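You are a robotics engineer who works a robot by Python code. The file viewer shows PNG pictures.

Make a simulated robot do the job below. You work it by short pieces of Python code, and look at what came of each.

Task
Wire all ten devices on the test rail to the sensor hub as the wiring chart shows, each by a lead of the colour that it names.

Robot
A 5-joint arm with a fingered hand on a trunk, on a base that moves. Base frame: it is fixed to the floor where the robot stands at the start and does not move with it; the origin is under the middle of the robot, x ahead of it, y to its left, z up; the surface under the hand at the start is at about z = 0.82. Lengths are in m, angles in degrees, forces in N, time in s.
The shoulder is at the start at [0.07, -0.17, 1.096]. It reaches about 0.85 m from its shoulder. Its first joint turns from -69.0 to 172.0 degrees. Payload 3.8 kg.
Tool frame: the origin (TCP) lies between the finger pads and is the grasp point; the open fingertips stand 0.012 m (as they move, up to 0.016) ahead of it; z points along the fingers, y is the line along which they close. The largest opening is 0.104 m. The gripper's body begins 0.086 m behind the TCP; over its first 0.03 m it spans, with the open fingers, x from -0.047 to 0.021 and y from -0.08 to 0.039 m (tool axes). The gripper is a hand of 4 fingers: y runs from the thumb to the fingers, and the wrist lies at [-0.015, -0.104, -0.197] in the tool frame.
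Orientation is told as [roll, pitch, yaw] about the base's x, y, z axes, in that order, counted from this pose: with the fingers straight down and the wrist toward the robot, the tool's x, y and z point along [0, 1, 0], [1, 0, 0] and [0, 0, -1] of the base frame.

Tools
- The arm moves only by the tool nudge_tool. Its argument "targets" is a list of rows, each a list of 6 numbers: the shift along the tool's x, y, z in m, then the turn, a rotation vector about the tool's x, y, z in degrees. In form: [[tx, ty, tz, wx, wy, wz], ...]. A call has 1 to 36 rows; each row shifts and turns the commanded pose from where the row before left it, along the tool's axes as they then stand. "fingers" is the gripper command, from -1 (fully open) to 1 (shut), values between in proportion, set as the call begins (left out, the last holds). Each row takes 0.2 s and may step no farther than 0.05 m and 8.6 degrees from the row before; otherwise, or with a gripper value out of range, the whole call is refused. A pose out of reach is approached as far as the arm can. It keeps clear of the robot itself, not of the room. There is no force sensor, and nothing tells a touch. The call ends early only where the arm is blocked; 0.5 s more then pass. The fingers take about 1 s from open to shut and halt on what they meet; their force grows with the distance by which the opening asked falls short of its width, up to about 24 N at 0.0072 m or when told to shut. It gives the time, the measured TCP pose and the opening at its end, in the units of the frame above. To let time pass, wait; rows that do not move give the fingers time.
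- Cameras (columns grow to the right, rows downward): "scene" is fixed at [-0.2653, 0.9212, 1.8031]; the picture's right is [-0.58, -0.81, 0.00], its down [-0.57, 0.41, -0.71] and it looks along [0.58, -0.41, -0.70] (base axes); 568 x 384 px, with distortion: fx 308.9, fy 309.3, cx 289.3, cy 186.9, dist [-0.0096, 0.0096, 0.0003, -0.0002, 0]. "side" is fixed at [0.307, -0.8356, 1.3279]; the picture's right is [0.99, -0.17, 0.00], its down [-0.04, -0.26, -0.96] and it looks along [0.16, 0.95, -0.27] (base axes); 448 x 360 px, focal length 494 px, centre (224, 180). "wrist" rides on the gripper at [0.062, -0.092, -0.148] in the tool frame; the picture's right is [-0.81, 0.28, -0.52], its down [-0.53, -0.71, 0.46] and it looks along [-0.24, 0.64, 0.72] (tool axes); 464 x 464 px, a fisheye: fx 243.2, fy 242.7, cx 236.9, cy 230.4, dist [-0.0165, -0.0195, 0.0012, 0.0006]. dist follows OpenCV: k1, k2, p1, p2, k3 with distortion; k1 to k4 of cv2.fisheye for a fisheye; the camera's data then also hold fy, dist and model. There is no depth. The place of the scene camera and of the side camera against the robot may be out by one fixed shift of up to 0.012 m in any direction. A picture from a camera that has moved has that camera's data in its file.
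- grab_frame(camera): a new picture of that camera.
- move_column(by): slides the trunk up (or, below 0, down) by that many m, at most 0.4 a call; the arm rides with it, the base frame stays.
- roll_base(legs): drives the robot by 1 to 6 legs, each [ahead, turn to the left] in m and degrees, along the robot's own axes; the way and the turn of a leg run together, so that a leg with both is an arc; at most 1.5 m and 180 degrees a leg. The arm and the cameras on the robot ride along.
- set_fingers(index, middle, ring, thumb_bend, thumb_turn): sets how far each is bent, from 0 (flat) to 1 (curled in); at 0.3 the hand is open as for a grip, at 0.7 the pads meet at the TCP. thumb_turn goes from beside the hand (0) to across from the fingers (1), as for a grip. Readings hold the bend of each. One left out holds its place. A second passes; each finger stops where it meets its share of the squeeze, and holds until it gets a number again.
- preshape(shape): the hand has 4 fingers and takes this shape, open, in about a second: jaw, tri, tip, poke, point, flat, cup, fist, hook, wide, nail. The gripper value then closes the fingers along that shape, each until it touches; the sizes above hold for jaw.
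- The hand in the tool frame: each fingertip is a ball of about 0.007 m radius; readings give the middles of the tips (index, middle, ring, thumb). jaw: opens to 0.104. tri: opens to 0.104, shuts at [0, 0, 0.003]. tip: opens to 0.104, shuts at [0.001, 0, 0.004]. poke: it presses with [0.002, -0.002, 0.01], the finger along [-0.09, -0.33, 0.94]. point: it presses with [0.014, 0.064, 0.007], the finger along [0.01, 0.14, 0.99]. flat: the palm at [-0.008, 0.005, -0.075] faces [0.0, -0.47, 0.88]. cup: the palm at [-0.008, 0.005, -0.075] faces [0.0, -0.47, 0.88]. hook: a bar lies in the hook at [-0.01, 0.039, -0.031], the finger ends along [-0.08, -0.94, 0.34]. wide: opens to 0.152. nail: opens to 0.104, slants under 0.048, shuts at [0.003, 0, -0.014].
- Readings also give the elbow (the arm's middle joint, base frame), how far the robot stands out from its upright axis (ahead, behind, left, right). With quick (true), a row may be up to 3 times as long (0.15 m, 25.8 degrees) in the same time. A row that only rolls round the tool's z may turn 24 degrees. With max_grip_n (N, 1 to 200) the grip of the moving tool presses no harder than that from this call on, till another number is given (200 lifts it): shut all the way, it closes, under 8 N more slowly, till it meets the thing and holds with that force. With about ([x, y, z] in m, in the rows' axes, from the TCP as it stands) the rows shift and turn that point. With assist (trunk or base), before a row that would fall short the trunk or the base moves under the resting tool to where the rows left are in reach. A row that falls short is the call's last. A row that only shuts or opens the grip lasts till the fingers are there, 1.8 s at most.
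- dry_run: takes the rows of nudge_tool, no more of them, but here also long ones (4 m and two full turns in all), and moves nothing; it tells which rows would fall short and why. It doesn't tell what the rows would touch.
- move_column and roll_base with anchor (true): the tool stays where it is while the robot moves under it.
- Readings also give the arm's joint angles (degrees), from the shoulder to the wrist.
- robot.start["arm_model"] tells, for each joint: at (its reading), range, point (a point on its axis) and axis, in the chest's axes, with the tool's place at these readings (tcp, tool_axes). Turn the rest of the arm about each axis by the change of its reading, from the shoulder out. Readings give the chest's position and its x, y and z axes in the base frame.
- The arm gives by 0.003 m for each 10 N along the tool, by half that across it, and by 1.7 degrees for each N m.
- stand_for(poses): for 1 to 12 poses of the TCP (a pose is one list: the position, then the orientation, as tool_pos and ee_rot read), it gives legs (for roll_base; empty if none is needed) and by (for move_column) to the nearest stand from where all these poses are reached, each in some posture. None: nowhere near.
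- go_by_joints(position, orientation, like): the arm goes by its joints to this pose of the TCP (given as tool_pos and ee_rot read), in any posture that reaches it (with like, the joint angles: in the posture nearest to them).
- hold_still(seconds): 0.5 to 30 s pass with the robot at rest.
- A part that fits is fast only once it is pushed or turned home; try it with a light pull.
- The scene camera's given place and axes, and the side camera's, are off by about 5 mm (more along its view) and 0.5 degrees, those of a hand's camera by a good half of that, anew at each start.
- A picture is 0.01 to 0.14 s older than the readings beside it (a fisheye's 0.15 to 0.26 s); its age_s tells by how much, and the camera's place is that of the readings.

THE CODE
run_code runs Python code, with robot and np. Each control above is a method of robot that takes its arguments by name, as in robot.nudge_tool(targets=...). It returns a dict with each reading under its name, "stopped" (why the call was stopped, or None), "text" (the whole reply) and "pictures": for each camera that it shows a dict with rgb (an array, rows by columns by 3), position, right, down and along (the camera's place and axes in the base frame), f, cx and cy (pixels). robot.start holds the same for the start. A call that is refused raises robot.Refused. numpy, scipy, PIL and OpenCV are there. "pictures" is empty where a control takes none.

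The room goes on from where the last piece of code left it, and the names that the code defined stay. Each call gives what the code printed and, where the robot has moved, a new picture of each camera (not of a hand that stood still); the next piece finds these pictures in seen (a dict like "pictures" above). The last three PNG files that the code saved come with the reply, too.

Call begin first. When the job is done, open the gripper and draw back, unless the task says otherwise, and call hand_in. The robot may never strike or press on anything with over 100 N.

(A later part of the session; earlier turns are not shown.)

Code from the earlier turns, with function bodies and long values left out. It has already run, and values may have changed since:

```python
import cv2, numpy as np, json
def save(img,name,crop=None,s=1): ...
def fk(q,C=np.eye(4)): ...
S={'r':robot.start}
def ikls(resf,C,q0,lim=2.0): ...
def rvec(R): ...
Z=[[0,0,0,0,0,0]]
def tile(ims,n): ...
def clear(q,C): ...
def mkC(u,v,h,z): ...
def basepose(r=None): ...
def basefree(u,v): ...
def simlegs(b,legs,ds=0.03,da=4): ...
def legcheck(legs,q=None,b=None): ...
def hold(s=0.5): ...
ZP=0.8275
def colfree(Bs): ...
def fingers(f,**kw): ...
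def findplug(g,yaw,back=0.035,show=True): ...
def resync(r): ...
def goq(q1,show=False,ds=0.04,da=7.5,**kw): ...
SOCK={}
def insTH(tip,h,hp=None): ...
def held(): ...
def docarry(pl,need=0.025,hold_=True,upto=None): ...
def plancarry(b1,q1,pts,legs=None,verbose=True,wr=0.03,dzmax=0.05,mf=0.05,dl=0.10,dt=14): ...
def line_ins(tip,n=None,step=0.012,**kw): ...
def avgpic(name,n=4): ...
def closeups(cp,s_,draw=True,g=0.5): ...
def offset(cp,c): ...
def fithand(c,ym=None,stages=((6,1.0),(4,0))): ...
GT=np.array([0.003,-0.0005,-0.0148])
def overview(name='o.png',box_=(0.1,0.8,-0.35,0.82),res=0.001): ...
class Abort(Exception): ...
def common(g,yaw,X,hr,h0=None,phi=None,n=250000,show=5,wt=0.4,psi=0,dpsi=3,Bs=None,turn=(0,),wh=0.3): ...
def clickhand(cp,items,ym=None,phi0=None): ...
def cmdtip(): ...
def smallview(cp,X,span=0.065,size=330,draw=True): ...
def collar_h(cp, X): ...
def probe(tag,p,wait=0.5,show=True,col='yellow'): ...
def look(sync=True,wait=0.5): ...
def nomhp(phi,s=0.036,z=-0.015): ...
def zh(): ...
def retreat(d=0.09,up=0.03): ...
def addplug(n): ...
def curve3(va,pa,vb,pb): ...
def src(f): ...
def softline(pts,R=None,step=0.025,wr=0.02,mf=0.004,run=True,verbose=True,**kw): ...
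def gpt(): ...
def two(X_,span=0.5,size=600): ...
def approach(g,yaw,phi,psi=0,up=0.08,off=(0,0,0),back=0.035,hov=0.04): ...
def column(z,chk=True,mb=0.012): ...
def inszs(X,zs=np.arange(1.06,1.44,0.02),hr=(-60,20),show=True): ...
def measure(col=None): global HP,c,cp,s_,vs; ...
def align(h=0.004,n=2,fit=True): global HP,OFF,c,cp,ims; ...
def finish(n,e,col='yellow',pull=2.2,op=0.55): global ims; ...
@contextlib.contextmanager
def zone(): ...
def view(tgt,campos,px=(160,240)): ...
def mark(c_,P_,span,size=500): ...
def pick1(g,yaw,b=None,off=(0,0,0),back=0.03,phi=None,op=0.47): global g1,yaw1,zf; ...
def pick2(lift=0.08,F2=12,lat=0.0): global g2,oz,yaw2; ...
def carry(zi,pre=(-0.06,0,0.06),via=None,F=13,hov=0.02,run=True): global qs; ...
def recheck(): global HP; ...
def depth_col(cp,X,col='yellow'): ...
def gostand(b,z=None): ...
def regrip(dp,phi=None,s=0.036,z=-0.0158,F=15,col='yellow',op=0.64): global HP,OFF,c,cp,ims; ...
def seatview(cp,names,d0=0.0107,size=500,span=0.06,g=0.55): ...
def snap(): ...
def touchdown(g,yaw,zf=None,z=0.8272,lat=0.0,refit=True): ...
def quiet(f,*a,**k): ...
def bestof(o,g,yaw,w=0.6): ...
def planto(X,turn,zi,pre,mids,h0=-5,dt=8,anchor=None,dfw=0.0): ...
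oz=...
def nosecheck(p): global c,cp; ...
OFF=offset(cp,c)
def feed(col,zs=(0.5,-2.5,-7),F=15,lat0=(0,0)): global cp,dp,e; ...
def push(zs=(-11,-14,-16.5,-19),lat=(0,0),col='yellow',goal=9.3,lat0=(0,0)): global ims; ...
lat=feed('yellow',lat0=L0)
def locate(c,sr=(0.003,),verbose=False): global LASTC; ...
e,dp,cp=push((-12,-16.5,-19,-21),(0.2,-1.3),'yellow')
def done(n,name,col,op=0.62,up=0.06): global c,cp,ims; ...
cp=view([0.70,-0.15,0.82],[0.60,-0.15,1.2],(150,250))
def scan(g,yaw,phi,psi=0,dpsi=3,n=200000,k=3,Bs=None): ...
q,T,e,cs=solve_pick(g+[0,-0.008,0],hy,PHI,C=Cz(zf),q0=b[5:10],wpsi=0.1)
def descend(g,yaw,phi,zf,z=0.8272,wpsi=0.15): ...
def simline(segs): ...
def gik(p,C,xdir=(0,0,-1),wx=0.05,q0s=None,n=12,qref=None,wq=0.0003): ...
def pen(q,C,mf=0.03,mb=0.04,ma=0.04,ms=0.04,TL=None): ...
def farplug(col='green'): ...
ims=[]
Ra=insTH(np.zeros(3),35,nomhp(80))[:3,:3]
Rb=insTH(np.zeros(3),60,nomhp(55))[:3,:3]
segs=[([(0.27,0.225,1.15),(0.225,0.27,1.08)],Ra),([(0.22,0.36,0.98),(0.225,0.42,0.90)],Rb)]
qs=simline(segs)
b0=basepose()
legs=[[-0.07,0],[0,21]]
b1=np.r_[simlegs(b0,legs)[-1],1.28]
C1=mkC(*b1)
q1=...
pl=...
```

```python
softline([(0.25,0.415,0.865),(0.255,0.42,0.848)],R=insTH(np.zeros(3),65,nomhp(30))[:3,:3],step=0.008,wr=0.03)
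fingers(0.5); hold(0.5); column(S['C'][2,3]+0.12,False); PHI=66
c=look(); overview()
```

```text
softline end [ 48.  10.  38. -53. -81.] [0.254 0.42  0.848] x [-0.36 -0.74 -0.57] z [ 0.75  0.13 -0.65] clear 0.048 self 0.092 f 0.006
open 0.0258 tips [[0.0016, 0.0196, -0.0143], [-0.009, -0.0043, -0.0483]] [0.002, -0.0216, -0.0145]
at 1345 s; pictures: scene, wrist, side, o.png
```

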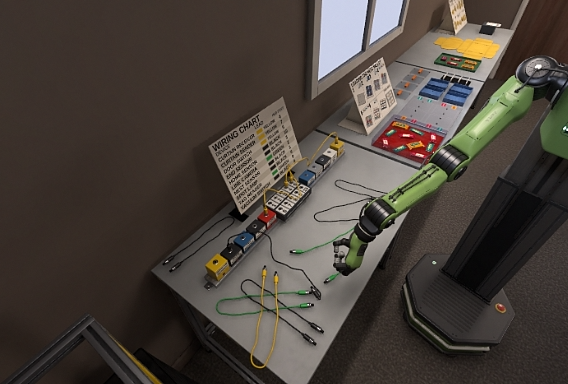

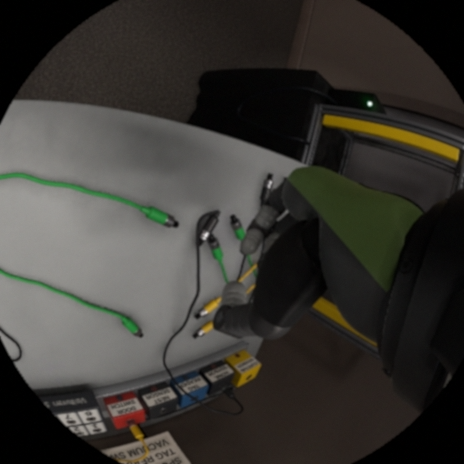

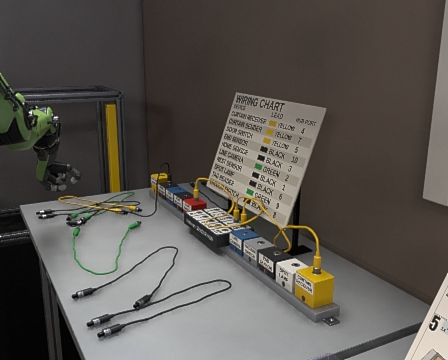

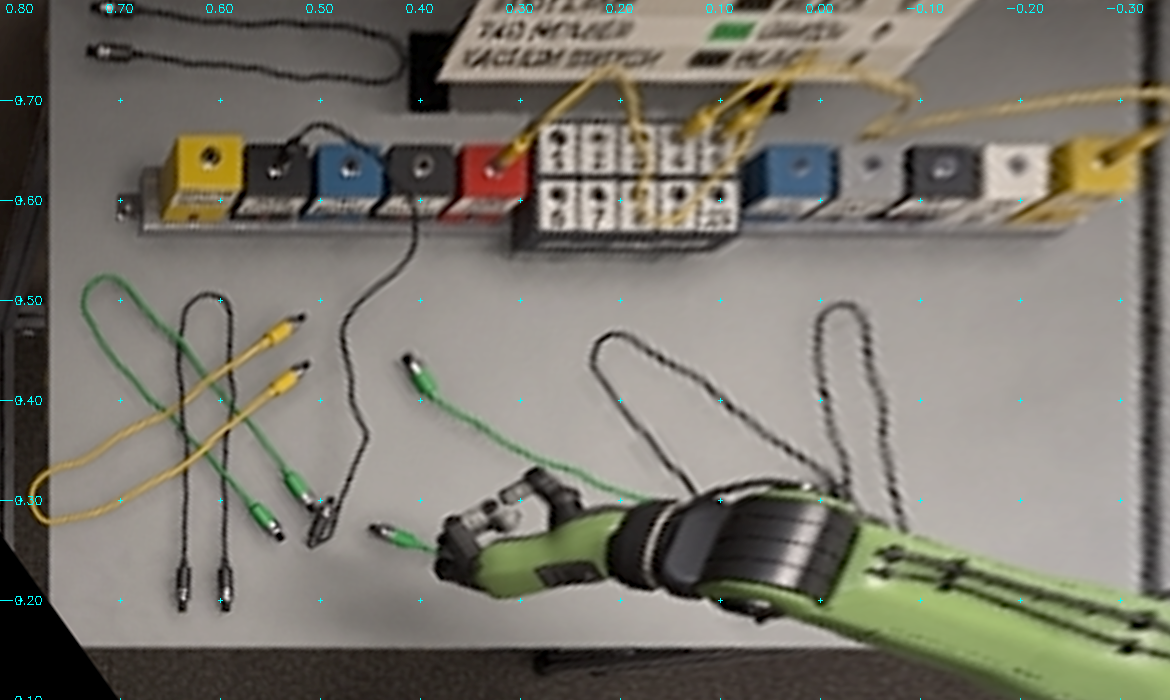

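```python
addplug('RECV')
g,yaw=findplug(np.array([0.418,0.395,ZP]),36,show=False); X=SOCK['CAM']
o=quiet(common,g,yaw,X,(-25,15),-5,wt=0.3,turn=(0,-15,-30),n=400000,wh=0.15,dpsi=2,show=30)
b=bestof(o,g,yaw)
```

```text
plug [ 0.417   0.394  33.5122] rms 5.1
base [-0.24  0.01 89.24  1.24] psi -0.0 [ 17.  45.  62. -93. 134.] | turn -30 z 1.32 h -5 dh 2.2 [  5.  50.  49.   9. -25.] s -25.3 sens 0.9
base [-0.24  0.03 85.52  1.23] psi 0.7 [ 16.  45.  70. -97. 133.] | turn -30 z 1.24 h -8 dh 0.4 [ -1.  58.  69.  -8. -15.] s -25.6 sens 1.5
base [-0.27  0.03 88.27  1.25] psi -0.6 [ 17.  46.  58. -89. 133.] | turn -30 z 1.28 h -10 dh 0.7 [  6.  54.  53.   0. -21.] s -25.3 sens 1.5
at 1345 s; pictures: scene, wrist, side
```

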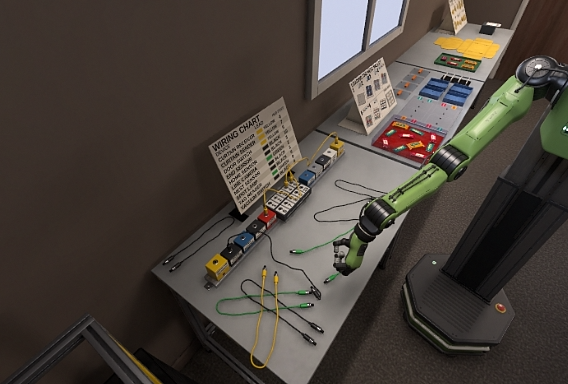

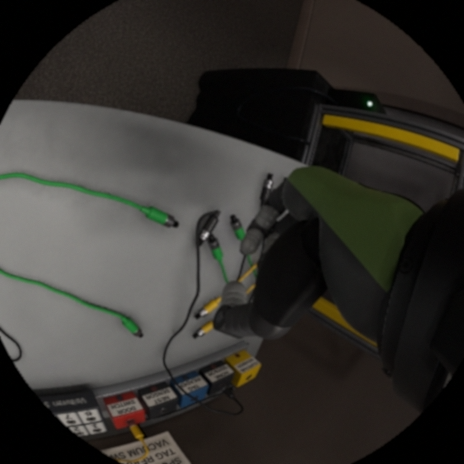

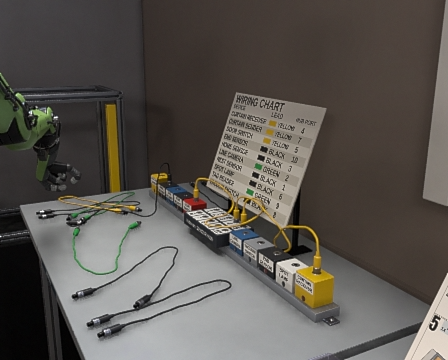

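```python
pick1(g,yaw,b)
```

```text
legs [[0.0, 22.239], [0.221, 0.0], [0.0, -11.453]] clear 0.060 free 0.016 end [-0.2434  0.0066 89.2426]
t 1357.3 stop None tcp [0.4236 0.3929 1.0334] open 0.0258 q [ 17.   45.4  62.7 -93.4 134.3] chest [-0.2427  0.0051  1.462 ] hd 89.27
open 0.0273 tips [[0.0024, 0.0213, -0.014], [-0.0094, -0.004, -0.0463]] [0.002, -0.0219, -0.0152]
z 1.236 psi -0.0 [ 18.  45.  63. -94. 134.]
plug [ 0.4176  0.3944 35.8214] rms 8.6
shift [0.6 0.4 0. ] 2.3 hover q [  12.   45.   72. -100.  137.] pick q [ 17.  46.  64. -94. 133.] [-0.6 -0.  -0. ] {'f': -0.0, 'b': 0.044, 'a': 0.118, 's': 0.205}
at 1362 s; pictures: scene, wrist, side, p.png
```

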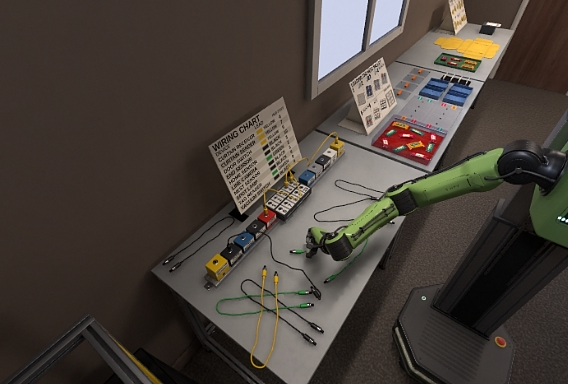

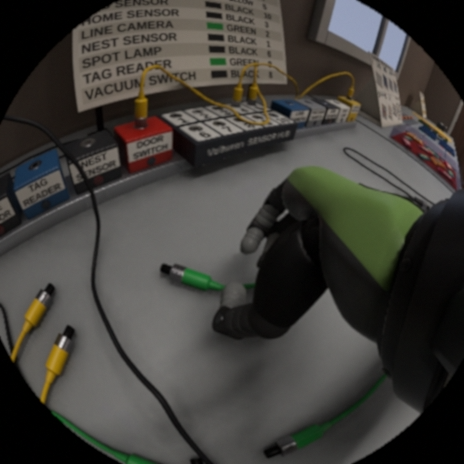

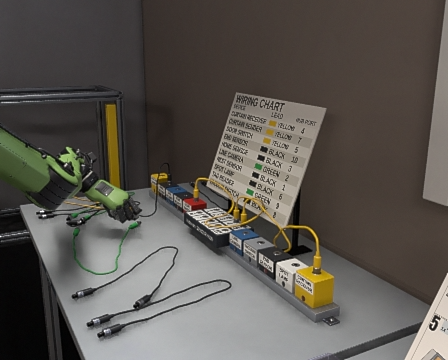

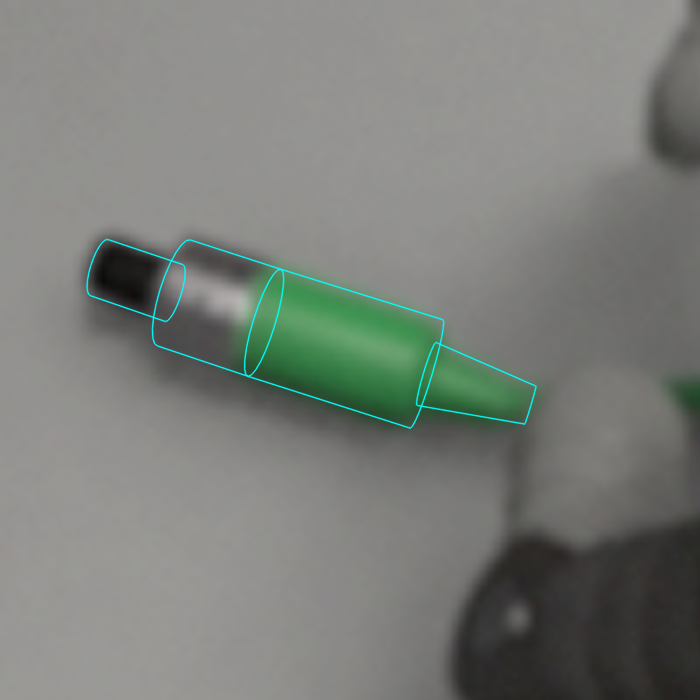

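```python
pick2(0.07)
pl=planto(X,-30,1.32,(-0.09,0.02,0.06),[(0.44,0.28,0.97)],dt=6)
```

```text
z 1.248 psi 0.0 [ 16.  45.  62. -91. 133.]
refit [1.4 0.3] 2.8 rms 7.1
e [-0.2 -0.  -0. ]
stopped None tips [0.828 0.829] lag [-0.9  2.3  2.5]
open 0.0161 tips [[0.0038, 0.0125, -0.0127], [-0.009, -0.003, -0.0477]] [0.0031, -0.0159, -0.0153]
hand fit tip [ 0.0324 -0.0018  0.001 ] phi 61.3 skew 0.0 pinch at s=0.0358 y=-0.0018 z=-0.0162 rms 6.8 tips z -0.0135 -0.0152 sep 0.0248
opening 0.0097
hand fit tip [ 0.0329 -0.0018  0.0008] phi 64.7 skew 0.0 pinch at s=0.0353 y=-0.0018 z=-0.0142 rms 7.1 tips z -0.0135 -0.0152 sep 0.0248
0.0097
h [-17.7073] [  7.  49.  56. -12. -17.]
0 [ 0. -6.] z 1.33 [ 11.  47.  73. -91. 119.] [0.41 0.4  0.91] [0.45 0.33 0.91] rot 6 d [ 0.6  0.8 -0.2] clr 0.082
1 [ 0. -6.] z 1.33 [ -5.  56.  92. -79.  94.] [0.42 0.35 0.95] [0.45 0.28 0.95] rot 14 d [ 0.2  0.9 -0.4] clr 0.067
2 [ 0. -6.] z 1.32 [-18.  67.  99. -60.  70.] [0.44 0.29 0.97] [0.47 0.22 0.97] rot 19 d [-0.2  0.7 -0.7] clr 0.067
3 [ 0. -6.] z 1.32 [-27.  76.  96. -34.  45.] [0.48 0.24 0.97] [0.5  0.16 0.96] rot 22 d [-0.3  0.3 -0.9] clr 0.056
4 [ 0. -6.] z 1.32 [-29.  78.  75.  19.  18.] [0.5  0.18 0.97] [0.52 0.1  0.97] rot 14 d [-0.2  0.  -1. ] clr 0.037
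steps 5 worst 0.037 last 0.028 dq [  4.  -4.  -3.   7. -19.] box [0.41 0.1  0.91] [0.52 0.4  0.97]
at 1373 s; pictures: scene, wrist, side, a.png
```

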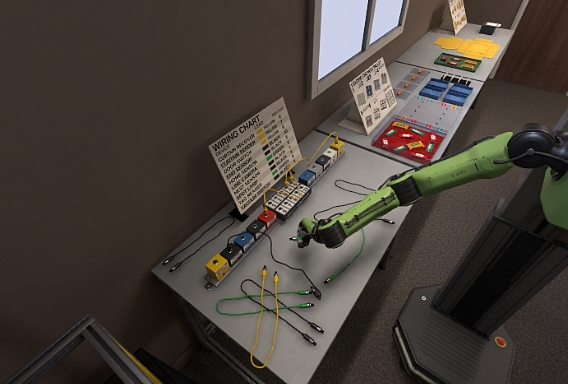

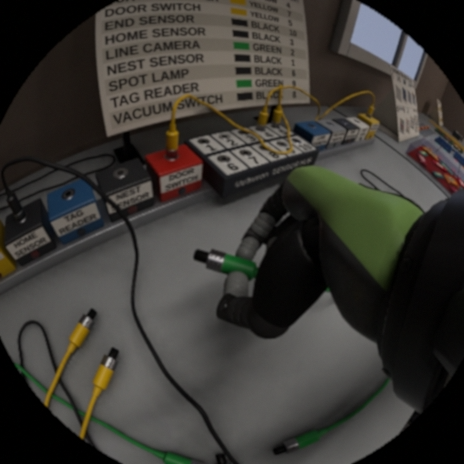

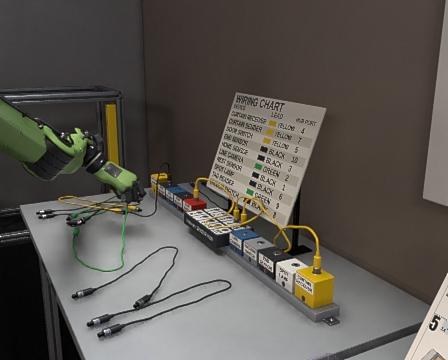

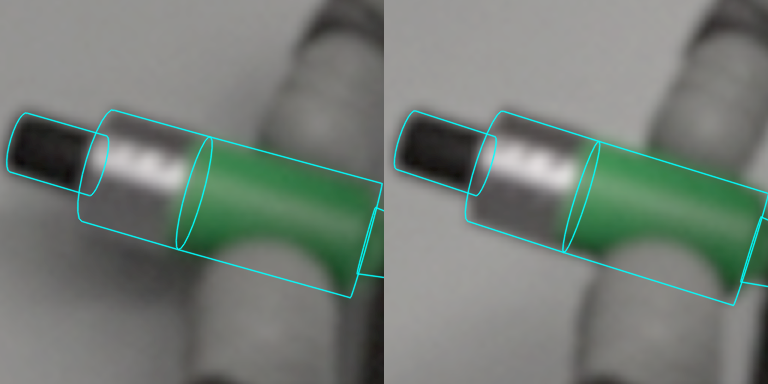

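```python
pl=planto(X,-38,1.32,(-0.085,0.02,0.055),[(0.44,0.28,0.97)],dt=6)
def gocarry(pl,F=13,zs=None):
    global oz
    robot.nudge_tool(targets=Z,fingers=1.0,max_grip_n=F)
    if not docarry(pl,0.02): raise Abort('carry')
    goq(pl['q1'],ds=0.02,da=6); recheck(); z=S['C'][2,3]; oz=inszs(X,np.arange(z-0.06,z+0.07,0.03))
gocarry(pl); save(two(X+[-0.08,0.05,0.02],0.55),'a.png')
```

```text
h [-22.0755] [ 21.  38.  53. -17. -33.]
0 [ 0.   -5.43] z 1.33 [ 15.  46.  68. -92. 122.] [0.41 0.41 0.91] [0.44 0.34 0.91] rot 3 d [ 0.7  0.7 -0.2] clr 0.086
1 [ 0.   -5.43] z 1.33 [ 12.  47.  79. -93. 100.] [0.42 0.37 0.94] [0.45 0.3  0.93] rot 9 d [ 0.5  0.8 -0.3] clr 0.071
2 [ 0.   -5.43] z 1.33 [  8.  49.  90. -89.  78.] [0.43 0.33 0.96] [0.45 0.26 0.96] rot 13 d [ 0.2  0.9 -0.5] clr 0.063
3 [ 0.   -5.43] z 1.32 [  5.  50.  94. -80.  57.] [0.45 0.28 0.97] [0.47 0.22 0.97] rot 15 d [-0.   0.8 -0.6] clr 0.055
4 [ 0.   -5.43] z 1.32 [  3.  50.  95. -68.  36.] [0.47 0.24 0.97] [0.49 0.17 0.97] rot 14 d [-0.2  0.6 -0.8] clr 0.047
5 [ 0.   -5.43] z 1.32 [  2.  49.  95. -55.  14.] [0.49 0.19 0.97] [0.51 0.12 0.97] rot 11 d [-0.2  0.4 -0.9] clr 0.039
6 [ 0.   -5.43] z 1.32 [  2.  47.  92. -43.  -8.] [0.51 0.15 0.97] [0.52 0.08 0.97] rot 4 d [-0.1  0.1 -1. ] clr 0.030
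steps 7 worst 0.030 last 0.030 dq [  1.  -2.  -2.   6. -13.] box [0.41 0.08 0.9 ] [0.52 0.41 0.97]
t 1396.5 stop None tcp [0.5251 0.0797 0.9673] open 0.0079 q [  1.5  47.4  92.4 -43.1  -7.9] chest [-0.2427  0.0051  1.3202] hd 51.24
hand fit tip [ 0.0332 -0.0014  0.0019] phi 64.1 skew 0.0 pinch at s=0.0358 y=-0.0014 z=-0.0137 rms 8.4 tips z -0.0136 -0.0157 sep 0.0250
z 1.26 h -22 dh -3.0 [ 17.  43.  67. -27. -30.] f 0.017 rail b 0.046 a 0.137 s 0.195 side 0.009
z 1.29 h -20 dh -2.5 [ 17.  41.  61. -20. -32.] f 0.017 rail b 0.046 a 0.137 s 0.188 side 0.009
z 1.32 h -19 dh -1.9 [ 19.  39.  54. -13. -35.] f 0.017 rail b 0.046 a 0.137 s 0.182 side 0.010
z 1.35 h -18 dh -1.2 [ 22.  36.  44.  -5. -38.] f 0.017 rail b 0.046 a 0.137 s 0.176 side 0.010
z 1.38 h -18 dh -0.2 [ 28.  34.  30.   4. -42.] f 0.017 rail b 0.046 a 0.137 s 0.175 side 0.010
at 1398 s; pictures: scene, wrist, side, h.png, a.png
```

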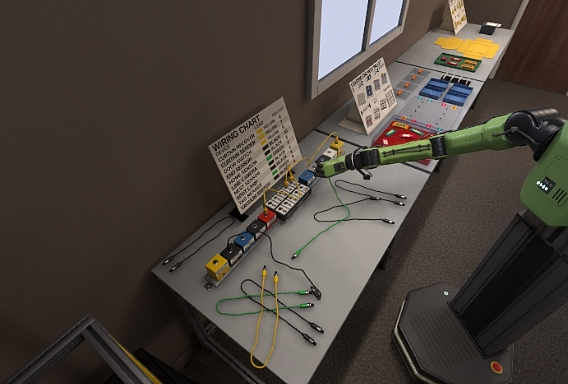

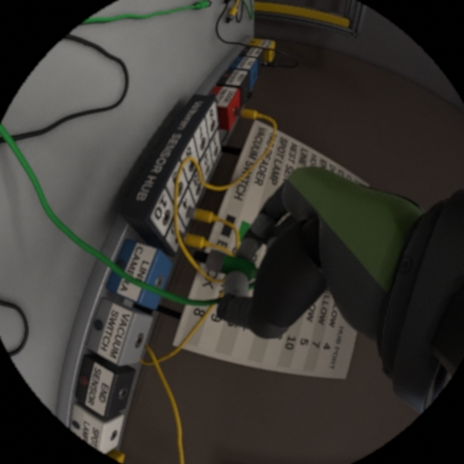

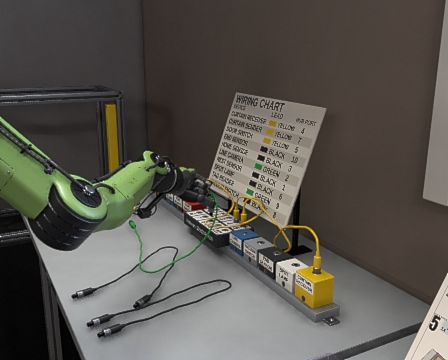

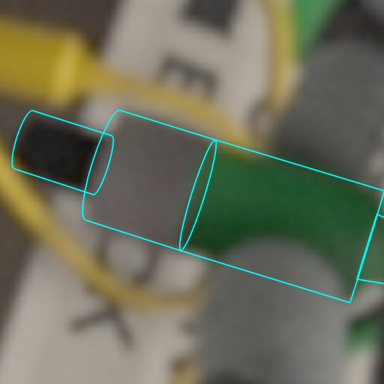

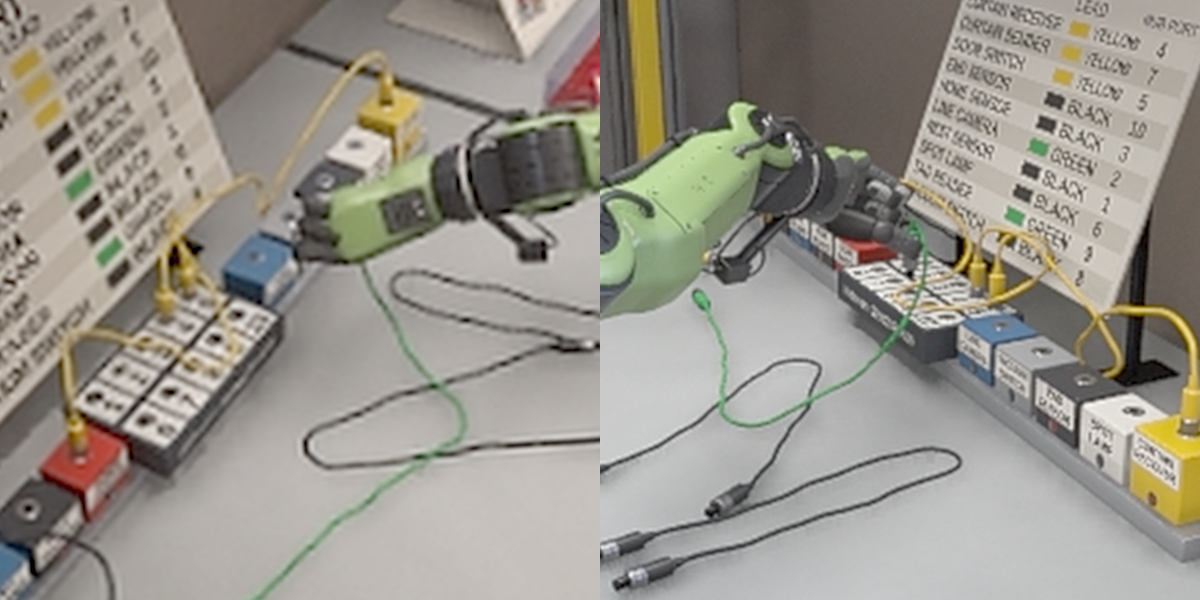

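```python
line_ins(X+[-0.02,0.005,0.04],step=0.012); line_ins(X+[0,0,0.018]); measure()
```

```text
pnp n 30 inl 29 med 0.14 corr [-0.28 -0.99 -2.28  0.06 -0.09  0.09]
hand fit tip [ 0.0327 -0.0014  0.0014] phi 64.4 skew 0.0 pinch at s=0.0352 y=-0.0014 z=-0.0137 rms 9.8 tips z -0.0136 -0.0157 sep 0.0250
open 0.0079 q [ 17.  41.  61. -19. -32.] tip err [-0.1 -0.3 16.5] d [ 0.     0.003 -1.   ]
at 1401 s; pictures: scene, wrist, side, a.png
```

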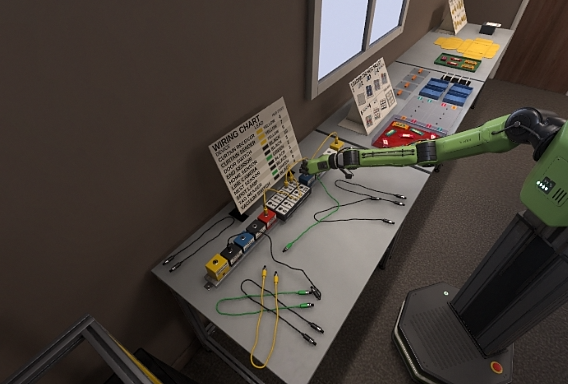

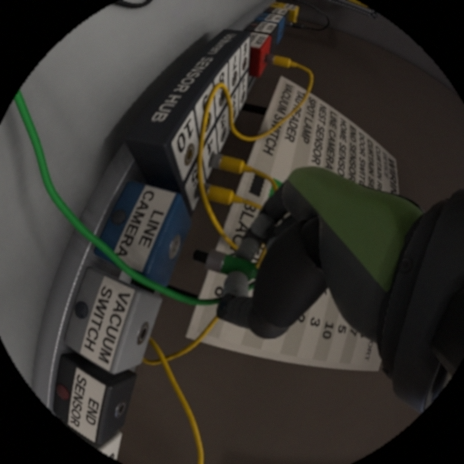

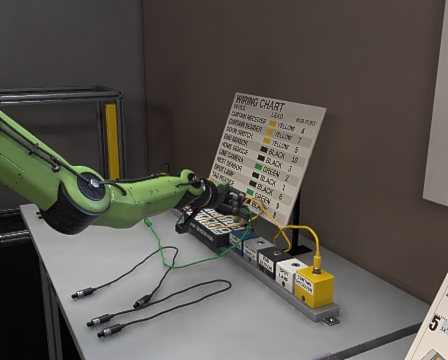

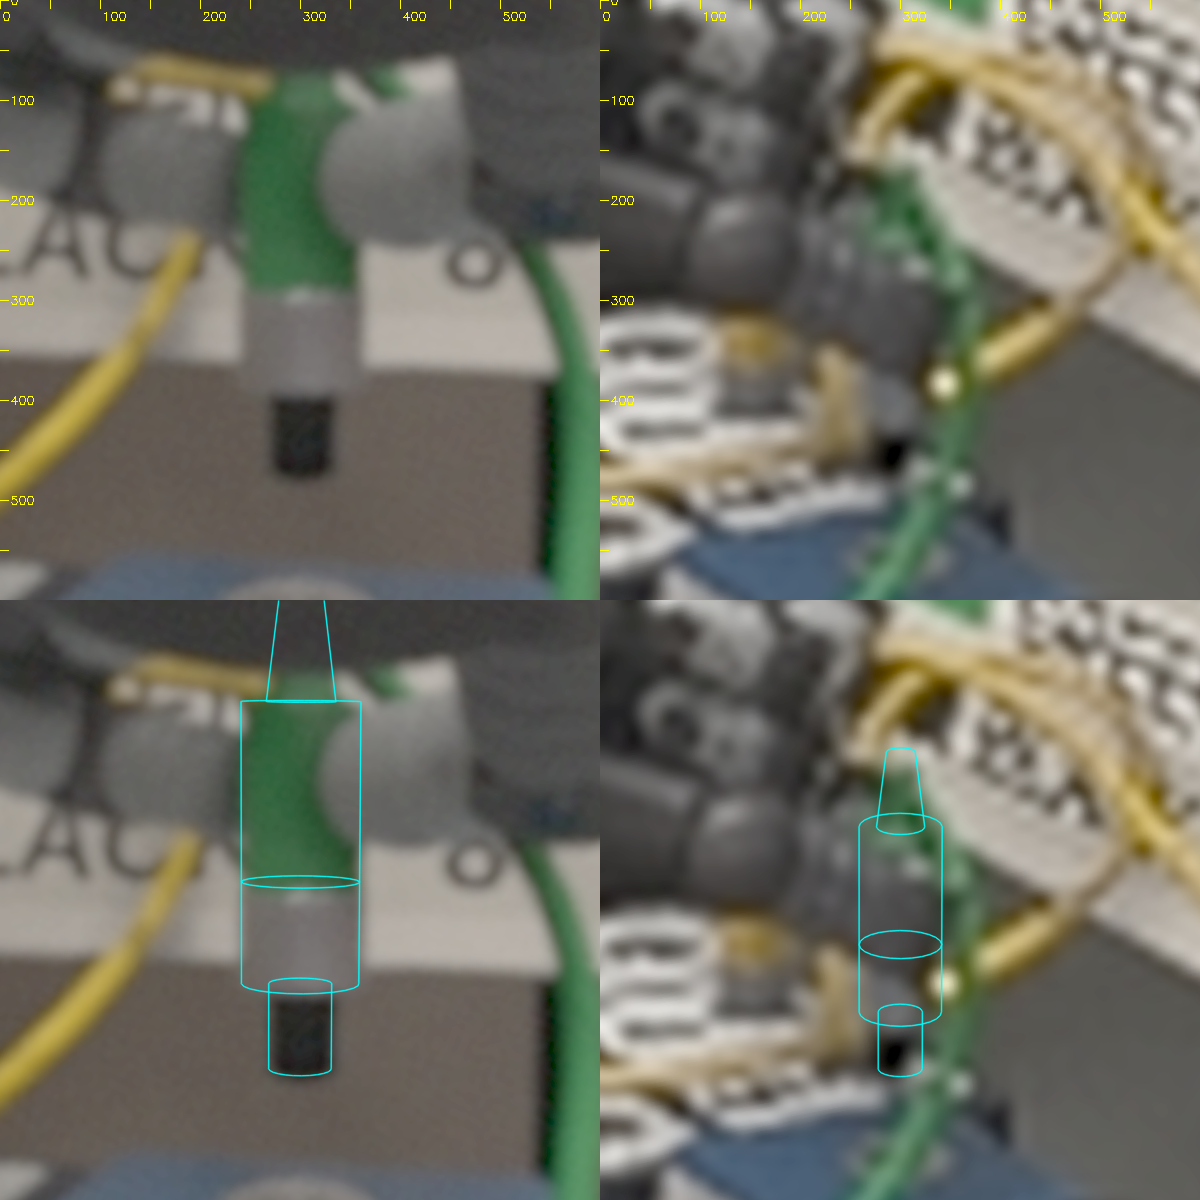

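```python
def insert(col,L0=(0,0),h=0.004,al=True):
    global e,dp,cp,ims,lat
    if al: e=align(h,3)
    else: ims=[]
    lat=feed(col,lat0=L0)
    if dp>3.0: e,dp,cp=push((-11,-14.5,-17,-19),lat,col,lat0=L0)
    save(tile(ims,4),'a.png')
insert('green')
```

```text
hand fit tip [ 0.0329 -0.0014  0.0019] phi 65.0 skew 0.0 pinch at s=0.0352 y=-0.0014 z=-0.0130 rms 6.6 tips z -0.0136 -0.0157 sep 0.0250
tip err [ 0.5 -0.5  4. ] d [-0.008 -0.002 -1.   ] OFF [-0.3 -0.7 -2. ]
hand fit tip [ 0.0328 -0.0014  0.0019] phi 64.4 skew 0.0 pinch at s=0.0352 y=-0.0014 z=-0.0133 rms 7.3 tips z -0.0136 -0.0157 sep 0.0250
tip err [-0.6  0.2  4. ] d [ 0.01  -0.007 -1.   ] OFF [-0.2 -1.  -1.6]
hand fit tip [ 0.0329 -0.0014  0.002 ] phi 64.8 skew 0.0 pinch at s=0.0353 y=-0.0014 z=-0.0131 rms 7.1 tips z -0.0136 -0.0157 sep 0.0250
tip err [0.5 0.3 4.2] d [-0.003  0.003 -1.   ] OFF [-0.8 -0.8 -1.7]
in (0.0, 0.0, 0.5) hand [-0.4 -0.1  0.3] depth 0.9 open 0.0069 [0.0039, 0.011, -0.0125] [0.0034, -0.0139, -0.0157]
in (0.0, 0.0, -2.5) hand [-0.2  0.3 -1.2] depth 1.6 open 0.0066 [0.003, 0.009, -0.0133] [0.0022, -0.0132, -0.0158]
in (-0.3, -0.8, -7) hand [-0.8  1.2 -2.1] depth 1.2 open 0.0067 [0.003, 0.009, -0.0133] [0.0009, -0.0134, -0.0163]
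at 1409 s; pictures: scene, wrist, side, a.png
```

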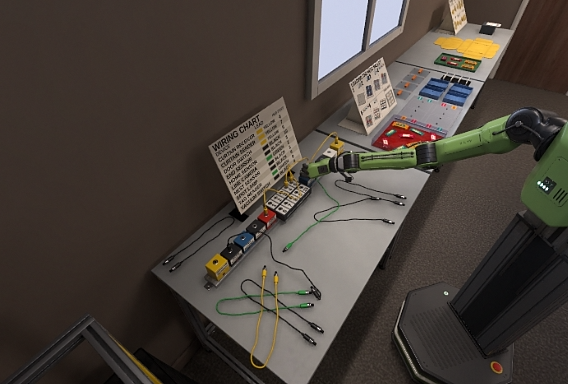

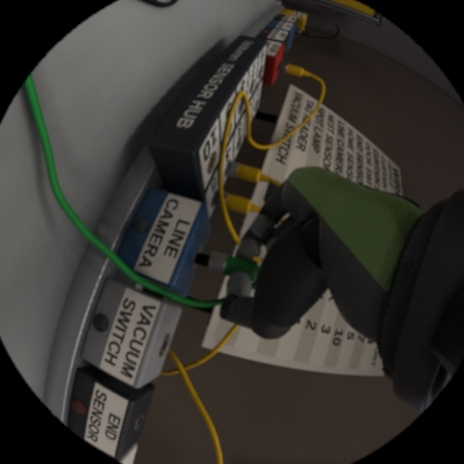

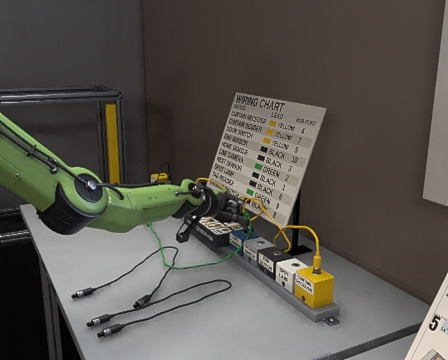

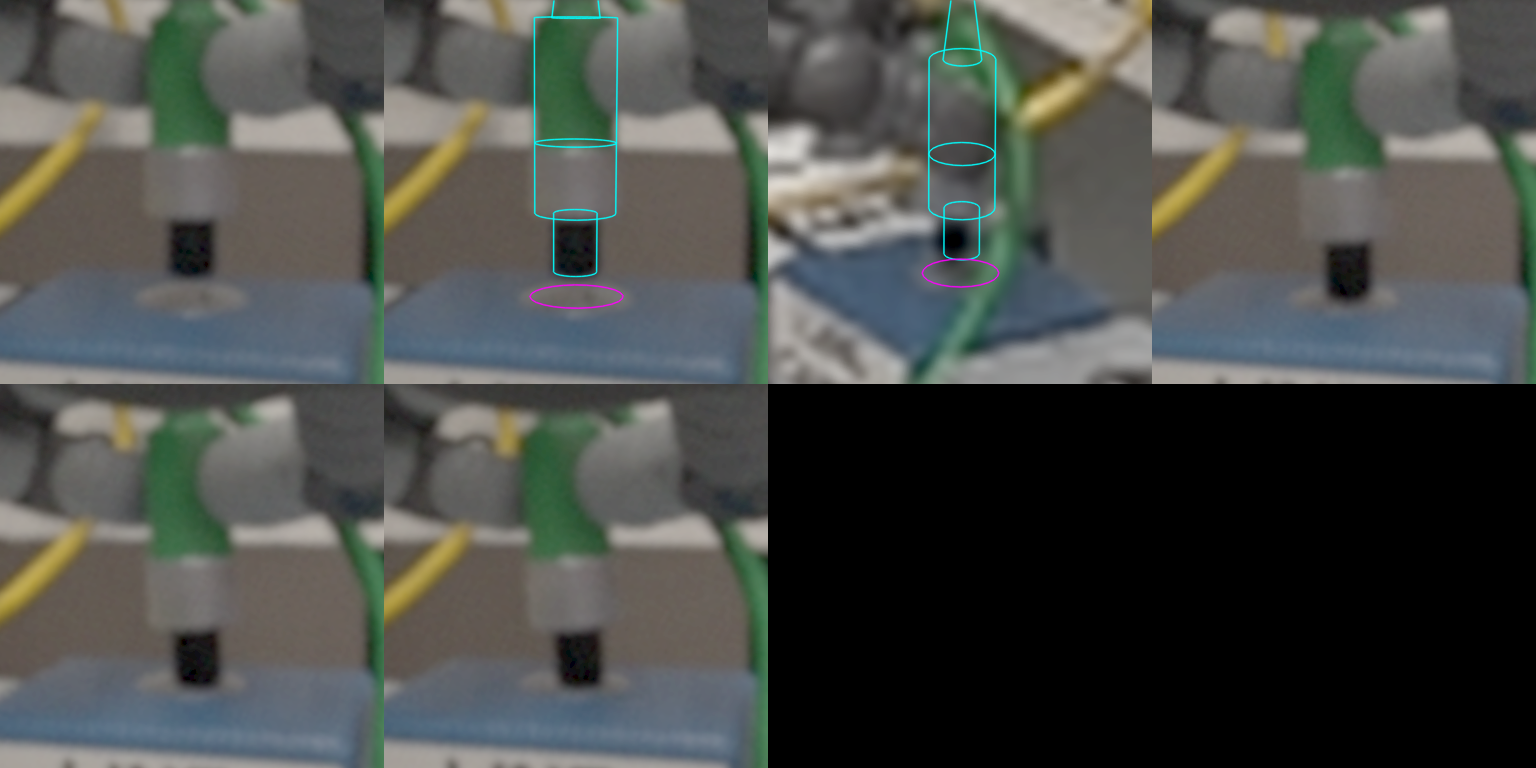

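```python
line_ins(X+np.array([0,0,3])/1000-OFF,tol=0.02); c=look(False); cp=locate(c); HP,_=fithand(cp); OFF=offset(cp,c)
save(nosecheck((0,0,3.5)),'a.png')
```

```text
hand fit tip [ 0.0318 -0.0017  0.0032] phi 61.7 skew 0.0 pinch at s=0.0350 y=-0.0017 z=-0.0134 rms 7.9 tips z -0.0127 -0.0158 sep 0.0253
hand [-1.2 -0.3  2.8]
wrist right [ 0.17 -0.98]; side right [ 0.86 -0.51];
at 1411 s; pictures: scene, wrist, side, a.png
```

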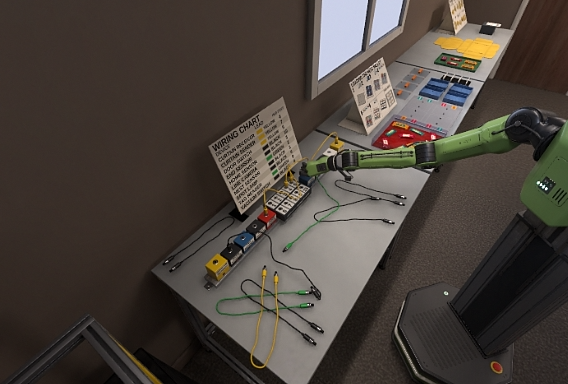

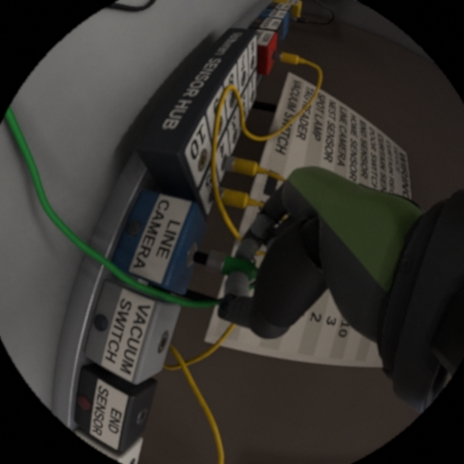

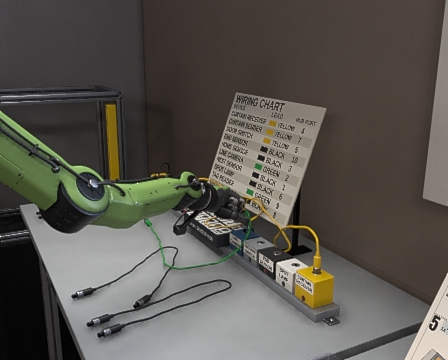

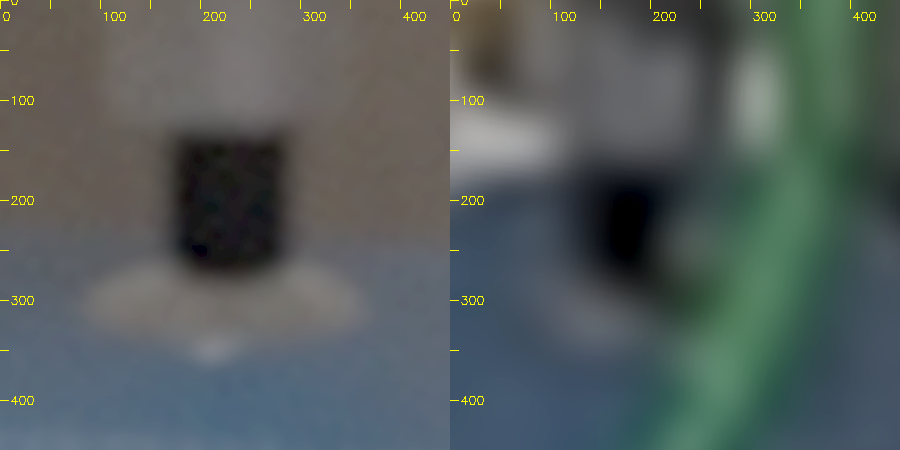

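```python
line_ins(X+np.array([2,0.5,14])/1000-OFF); c=look(False); cp=locate(c); s_=avgpic('side'); vs,ims_=closeups(cp,s_); save(tile(ims_,2),'a.png'); print(S['r']['opening'],S['r']['fingertips'])
```

```text
0.0065 [[0.0027, 0.0109, -0.0127], [-0.0092, -0.0025, -0.0595], [-0.0249, -0.0047, -0.0656], [0.0027, -0.0144, -0.0158]]
at 1413 s; pictures: scene, wrist, side, a.png
```

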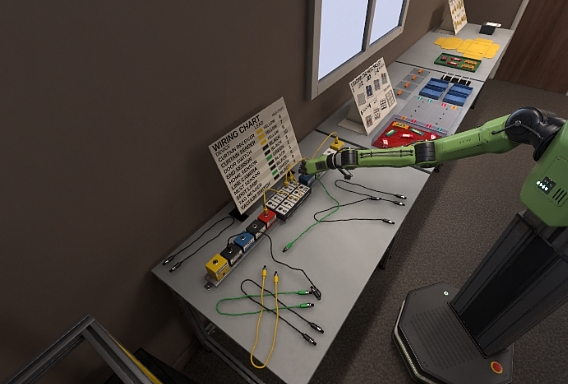

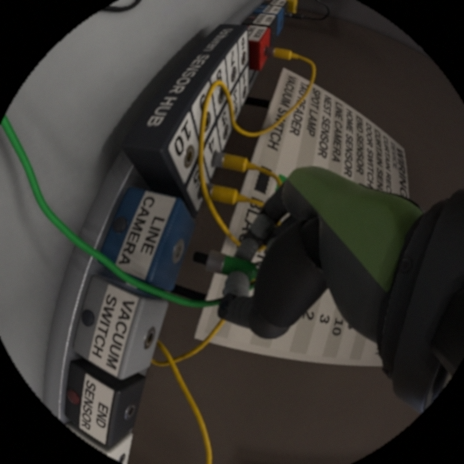

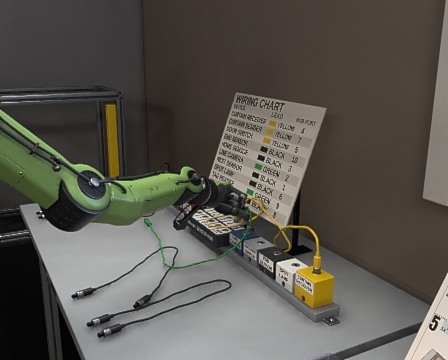

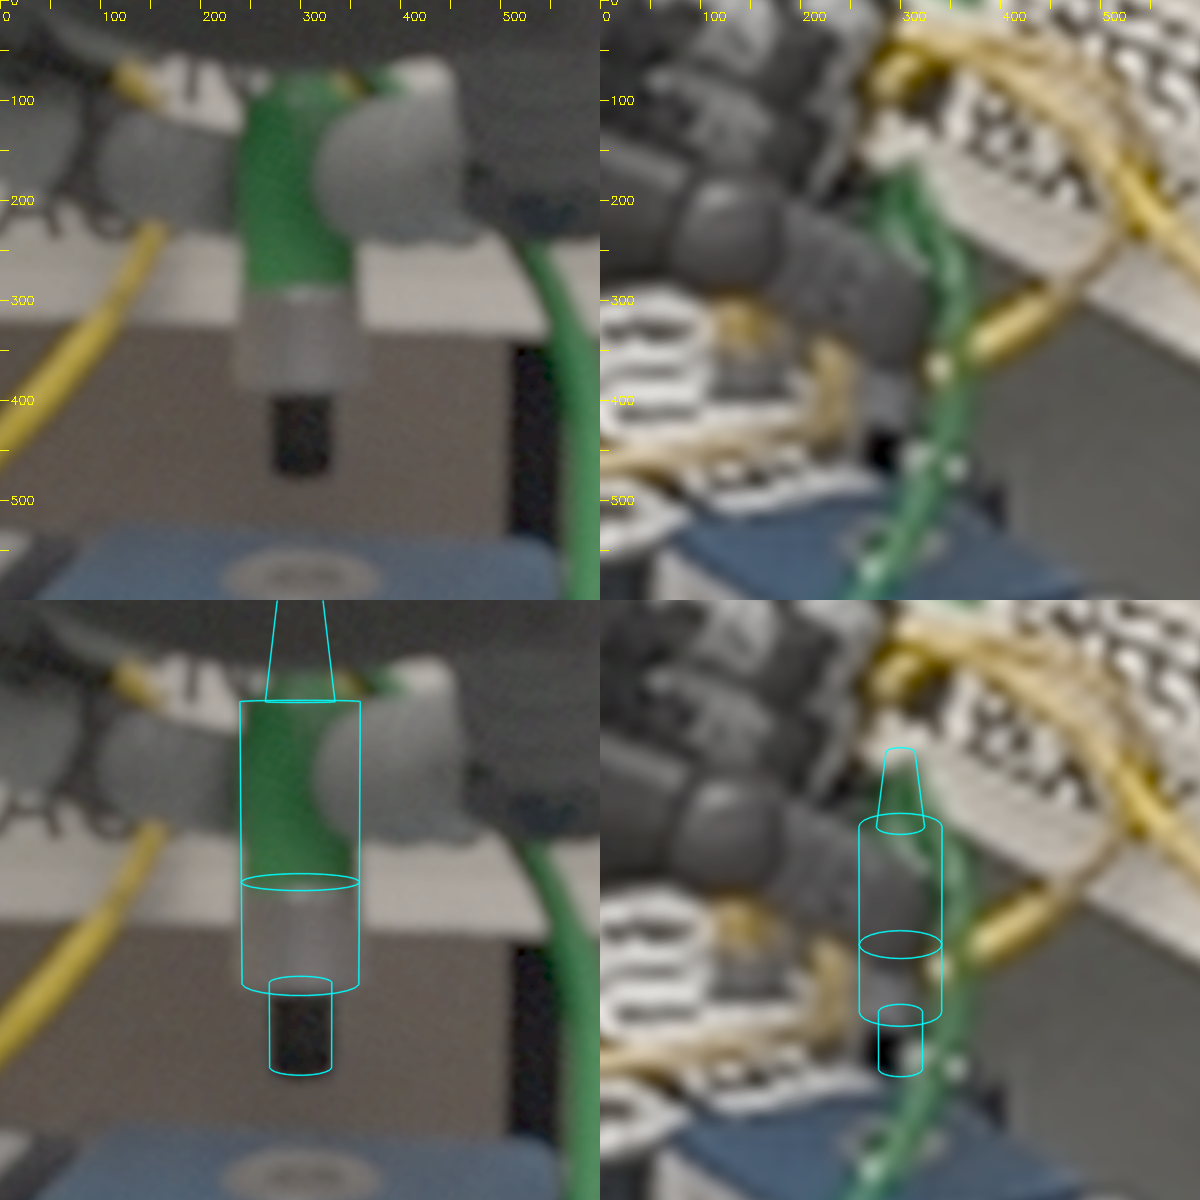

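```python
HP=clickhand(cp,[(vs[0],(302,472),(298,130),0.0003),(vs[1],(282,474),(296,200),0.0005)])
OFF=offset(cp,c); line_ins(X+[0,0,0.006]-OFF); c=look(False); cp=locate(c); OFF=offset(cp,c)
save(nosecheck((0,0,3.5)),'a.png')
```

```text
tip [ 0.033  -0.0039  0.0002] phi 64.8 skew -2.6 pinch at s=0.0355 y=-0.0023 z=-0.0149 res [-0.3  0.1 -0.1  0.3 -0.2  0.1 -0.7 -1.   0.2 -0.1]
hand [ 0.3 -0.4  4. ]
wrist right [ 0.24 -0.97]; side right [ 0.86 -0.51];
at 1415 s; pictures: scene, wrist, side, a.png
```

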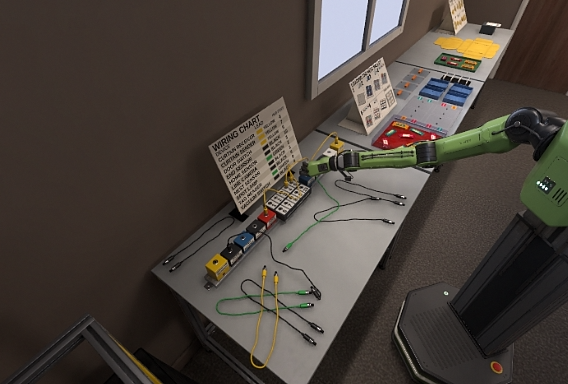

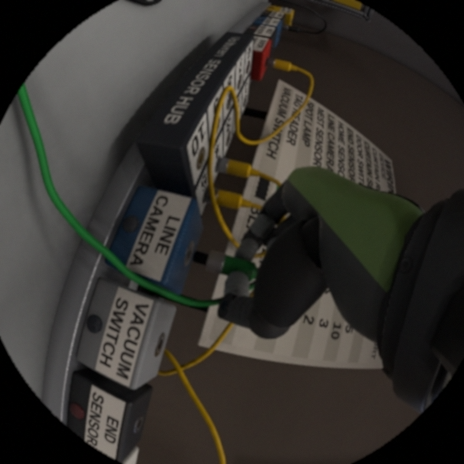

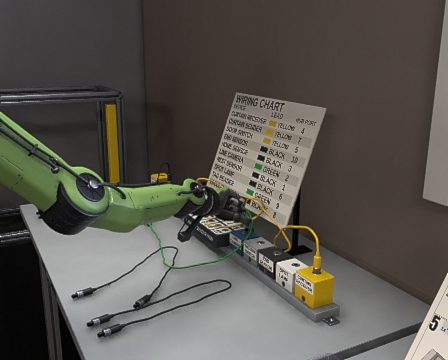

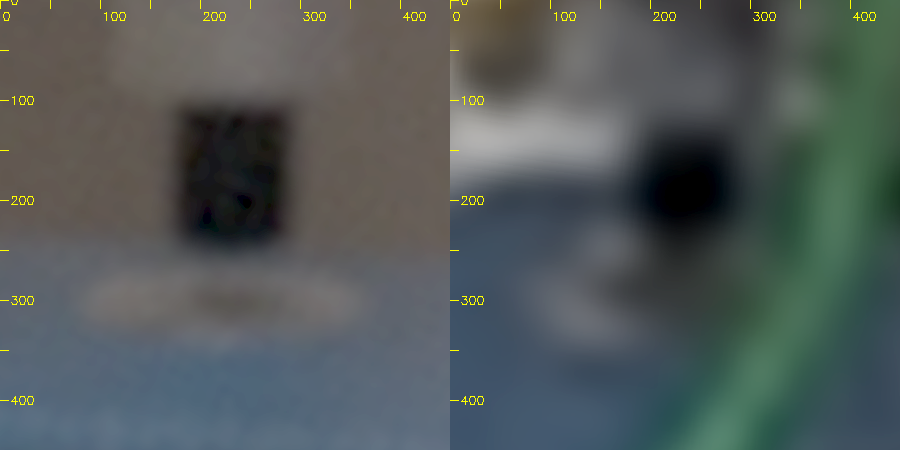

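```python
def feed(col,zs=(0.5,-2.5,-7),F=None,lat0=(0,0)):
    global e,dp,cp
    y=S['Tc'][:2,1]/np.linalg.norm(S['Tc'][:2,1]); d0=None
    for z_ in zs:
        l=np.array(lat0)-y*max(0,-z_-3)*0.2; e,dp,cp=probe('in',(round(float(l[0]),1),round(float(l[1]),1),z_),col=col)
        if d0 is None: d0=dp
        elif z_>-3.1 and dp<2.2 and dp-d0<1.6:
            line_ins(X+np.array([lat0[0],lat0[1],2.5])/1000-OFF,tol=0.02); save(tile(ims,4),'a.png'); raise Abort('not entering')
        elif z_>-3.1: robot.nudge_tool(targets=Z,fingers=1.0,max_grip_n=15)
    return l-0.6*(e[:2]-np.array(lat0))
insert('green',(-1.0,0.45),al=False)
```

```text
in (-1.0, 0.5, 0.5) hand [-0.6  0.2  1.2] depth -0.3 open 0.0065 [0.0027, 0.0109, -0.0127] [0.0027, -0.0144, -0.0158]
in (-1.0, 0.5, -2.5) hand [-1.2  0.8 -2. ] depth 2.4 open 0.0065 [0.0027, 0.0109, -0.0127] [0.0027, -0.0138, -0.0151]
in (-1.2, -0.3, -7) hand [-1.8  0.4 -5.4] depth 5.3 open 0.0069 [0.0024, 0.0099, -0.0132] [0.0018, -0.0135, -0.0148]
push (-0.8, -0.3, -11) hand [-1.7  1.1 -7. ] depth 6.3 open 0.007 [0.0024, 0.0099, -0.0132] [0.0014, -0.0133, -0.0157]
push (-0.4, -0.7, -14.5) hand [-1.3  1.2 -8.4] depth 7.0 open 0.007 [0.0024, 0.0099, -0.0132] [0.0014, -0.0133, -0.0157]
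push (-0.2, -1.1, -17) hand [-1.8  1.3 -9.5] depth 7.7 open 0.0071 [0.0024, 0.0099, -0.0132] [-0.0003, -0.0129, -0.0165]
push (0.3, -1.7, -19) hand [ -1.3   0.6 -13.1] depth 11.2 open 0.0072 [0.0024, 0.0099, -0.0132] [0.0013, -0.0133, -0.016]
at 1423 s; pictures: scene, wrist, side, a.png
```

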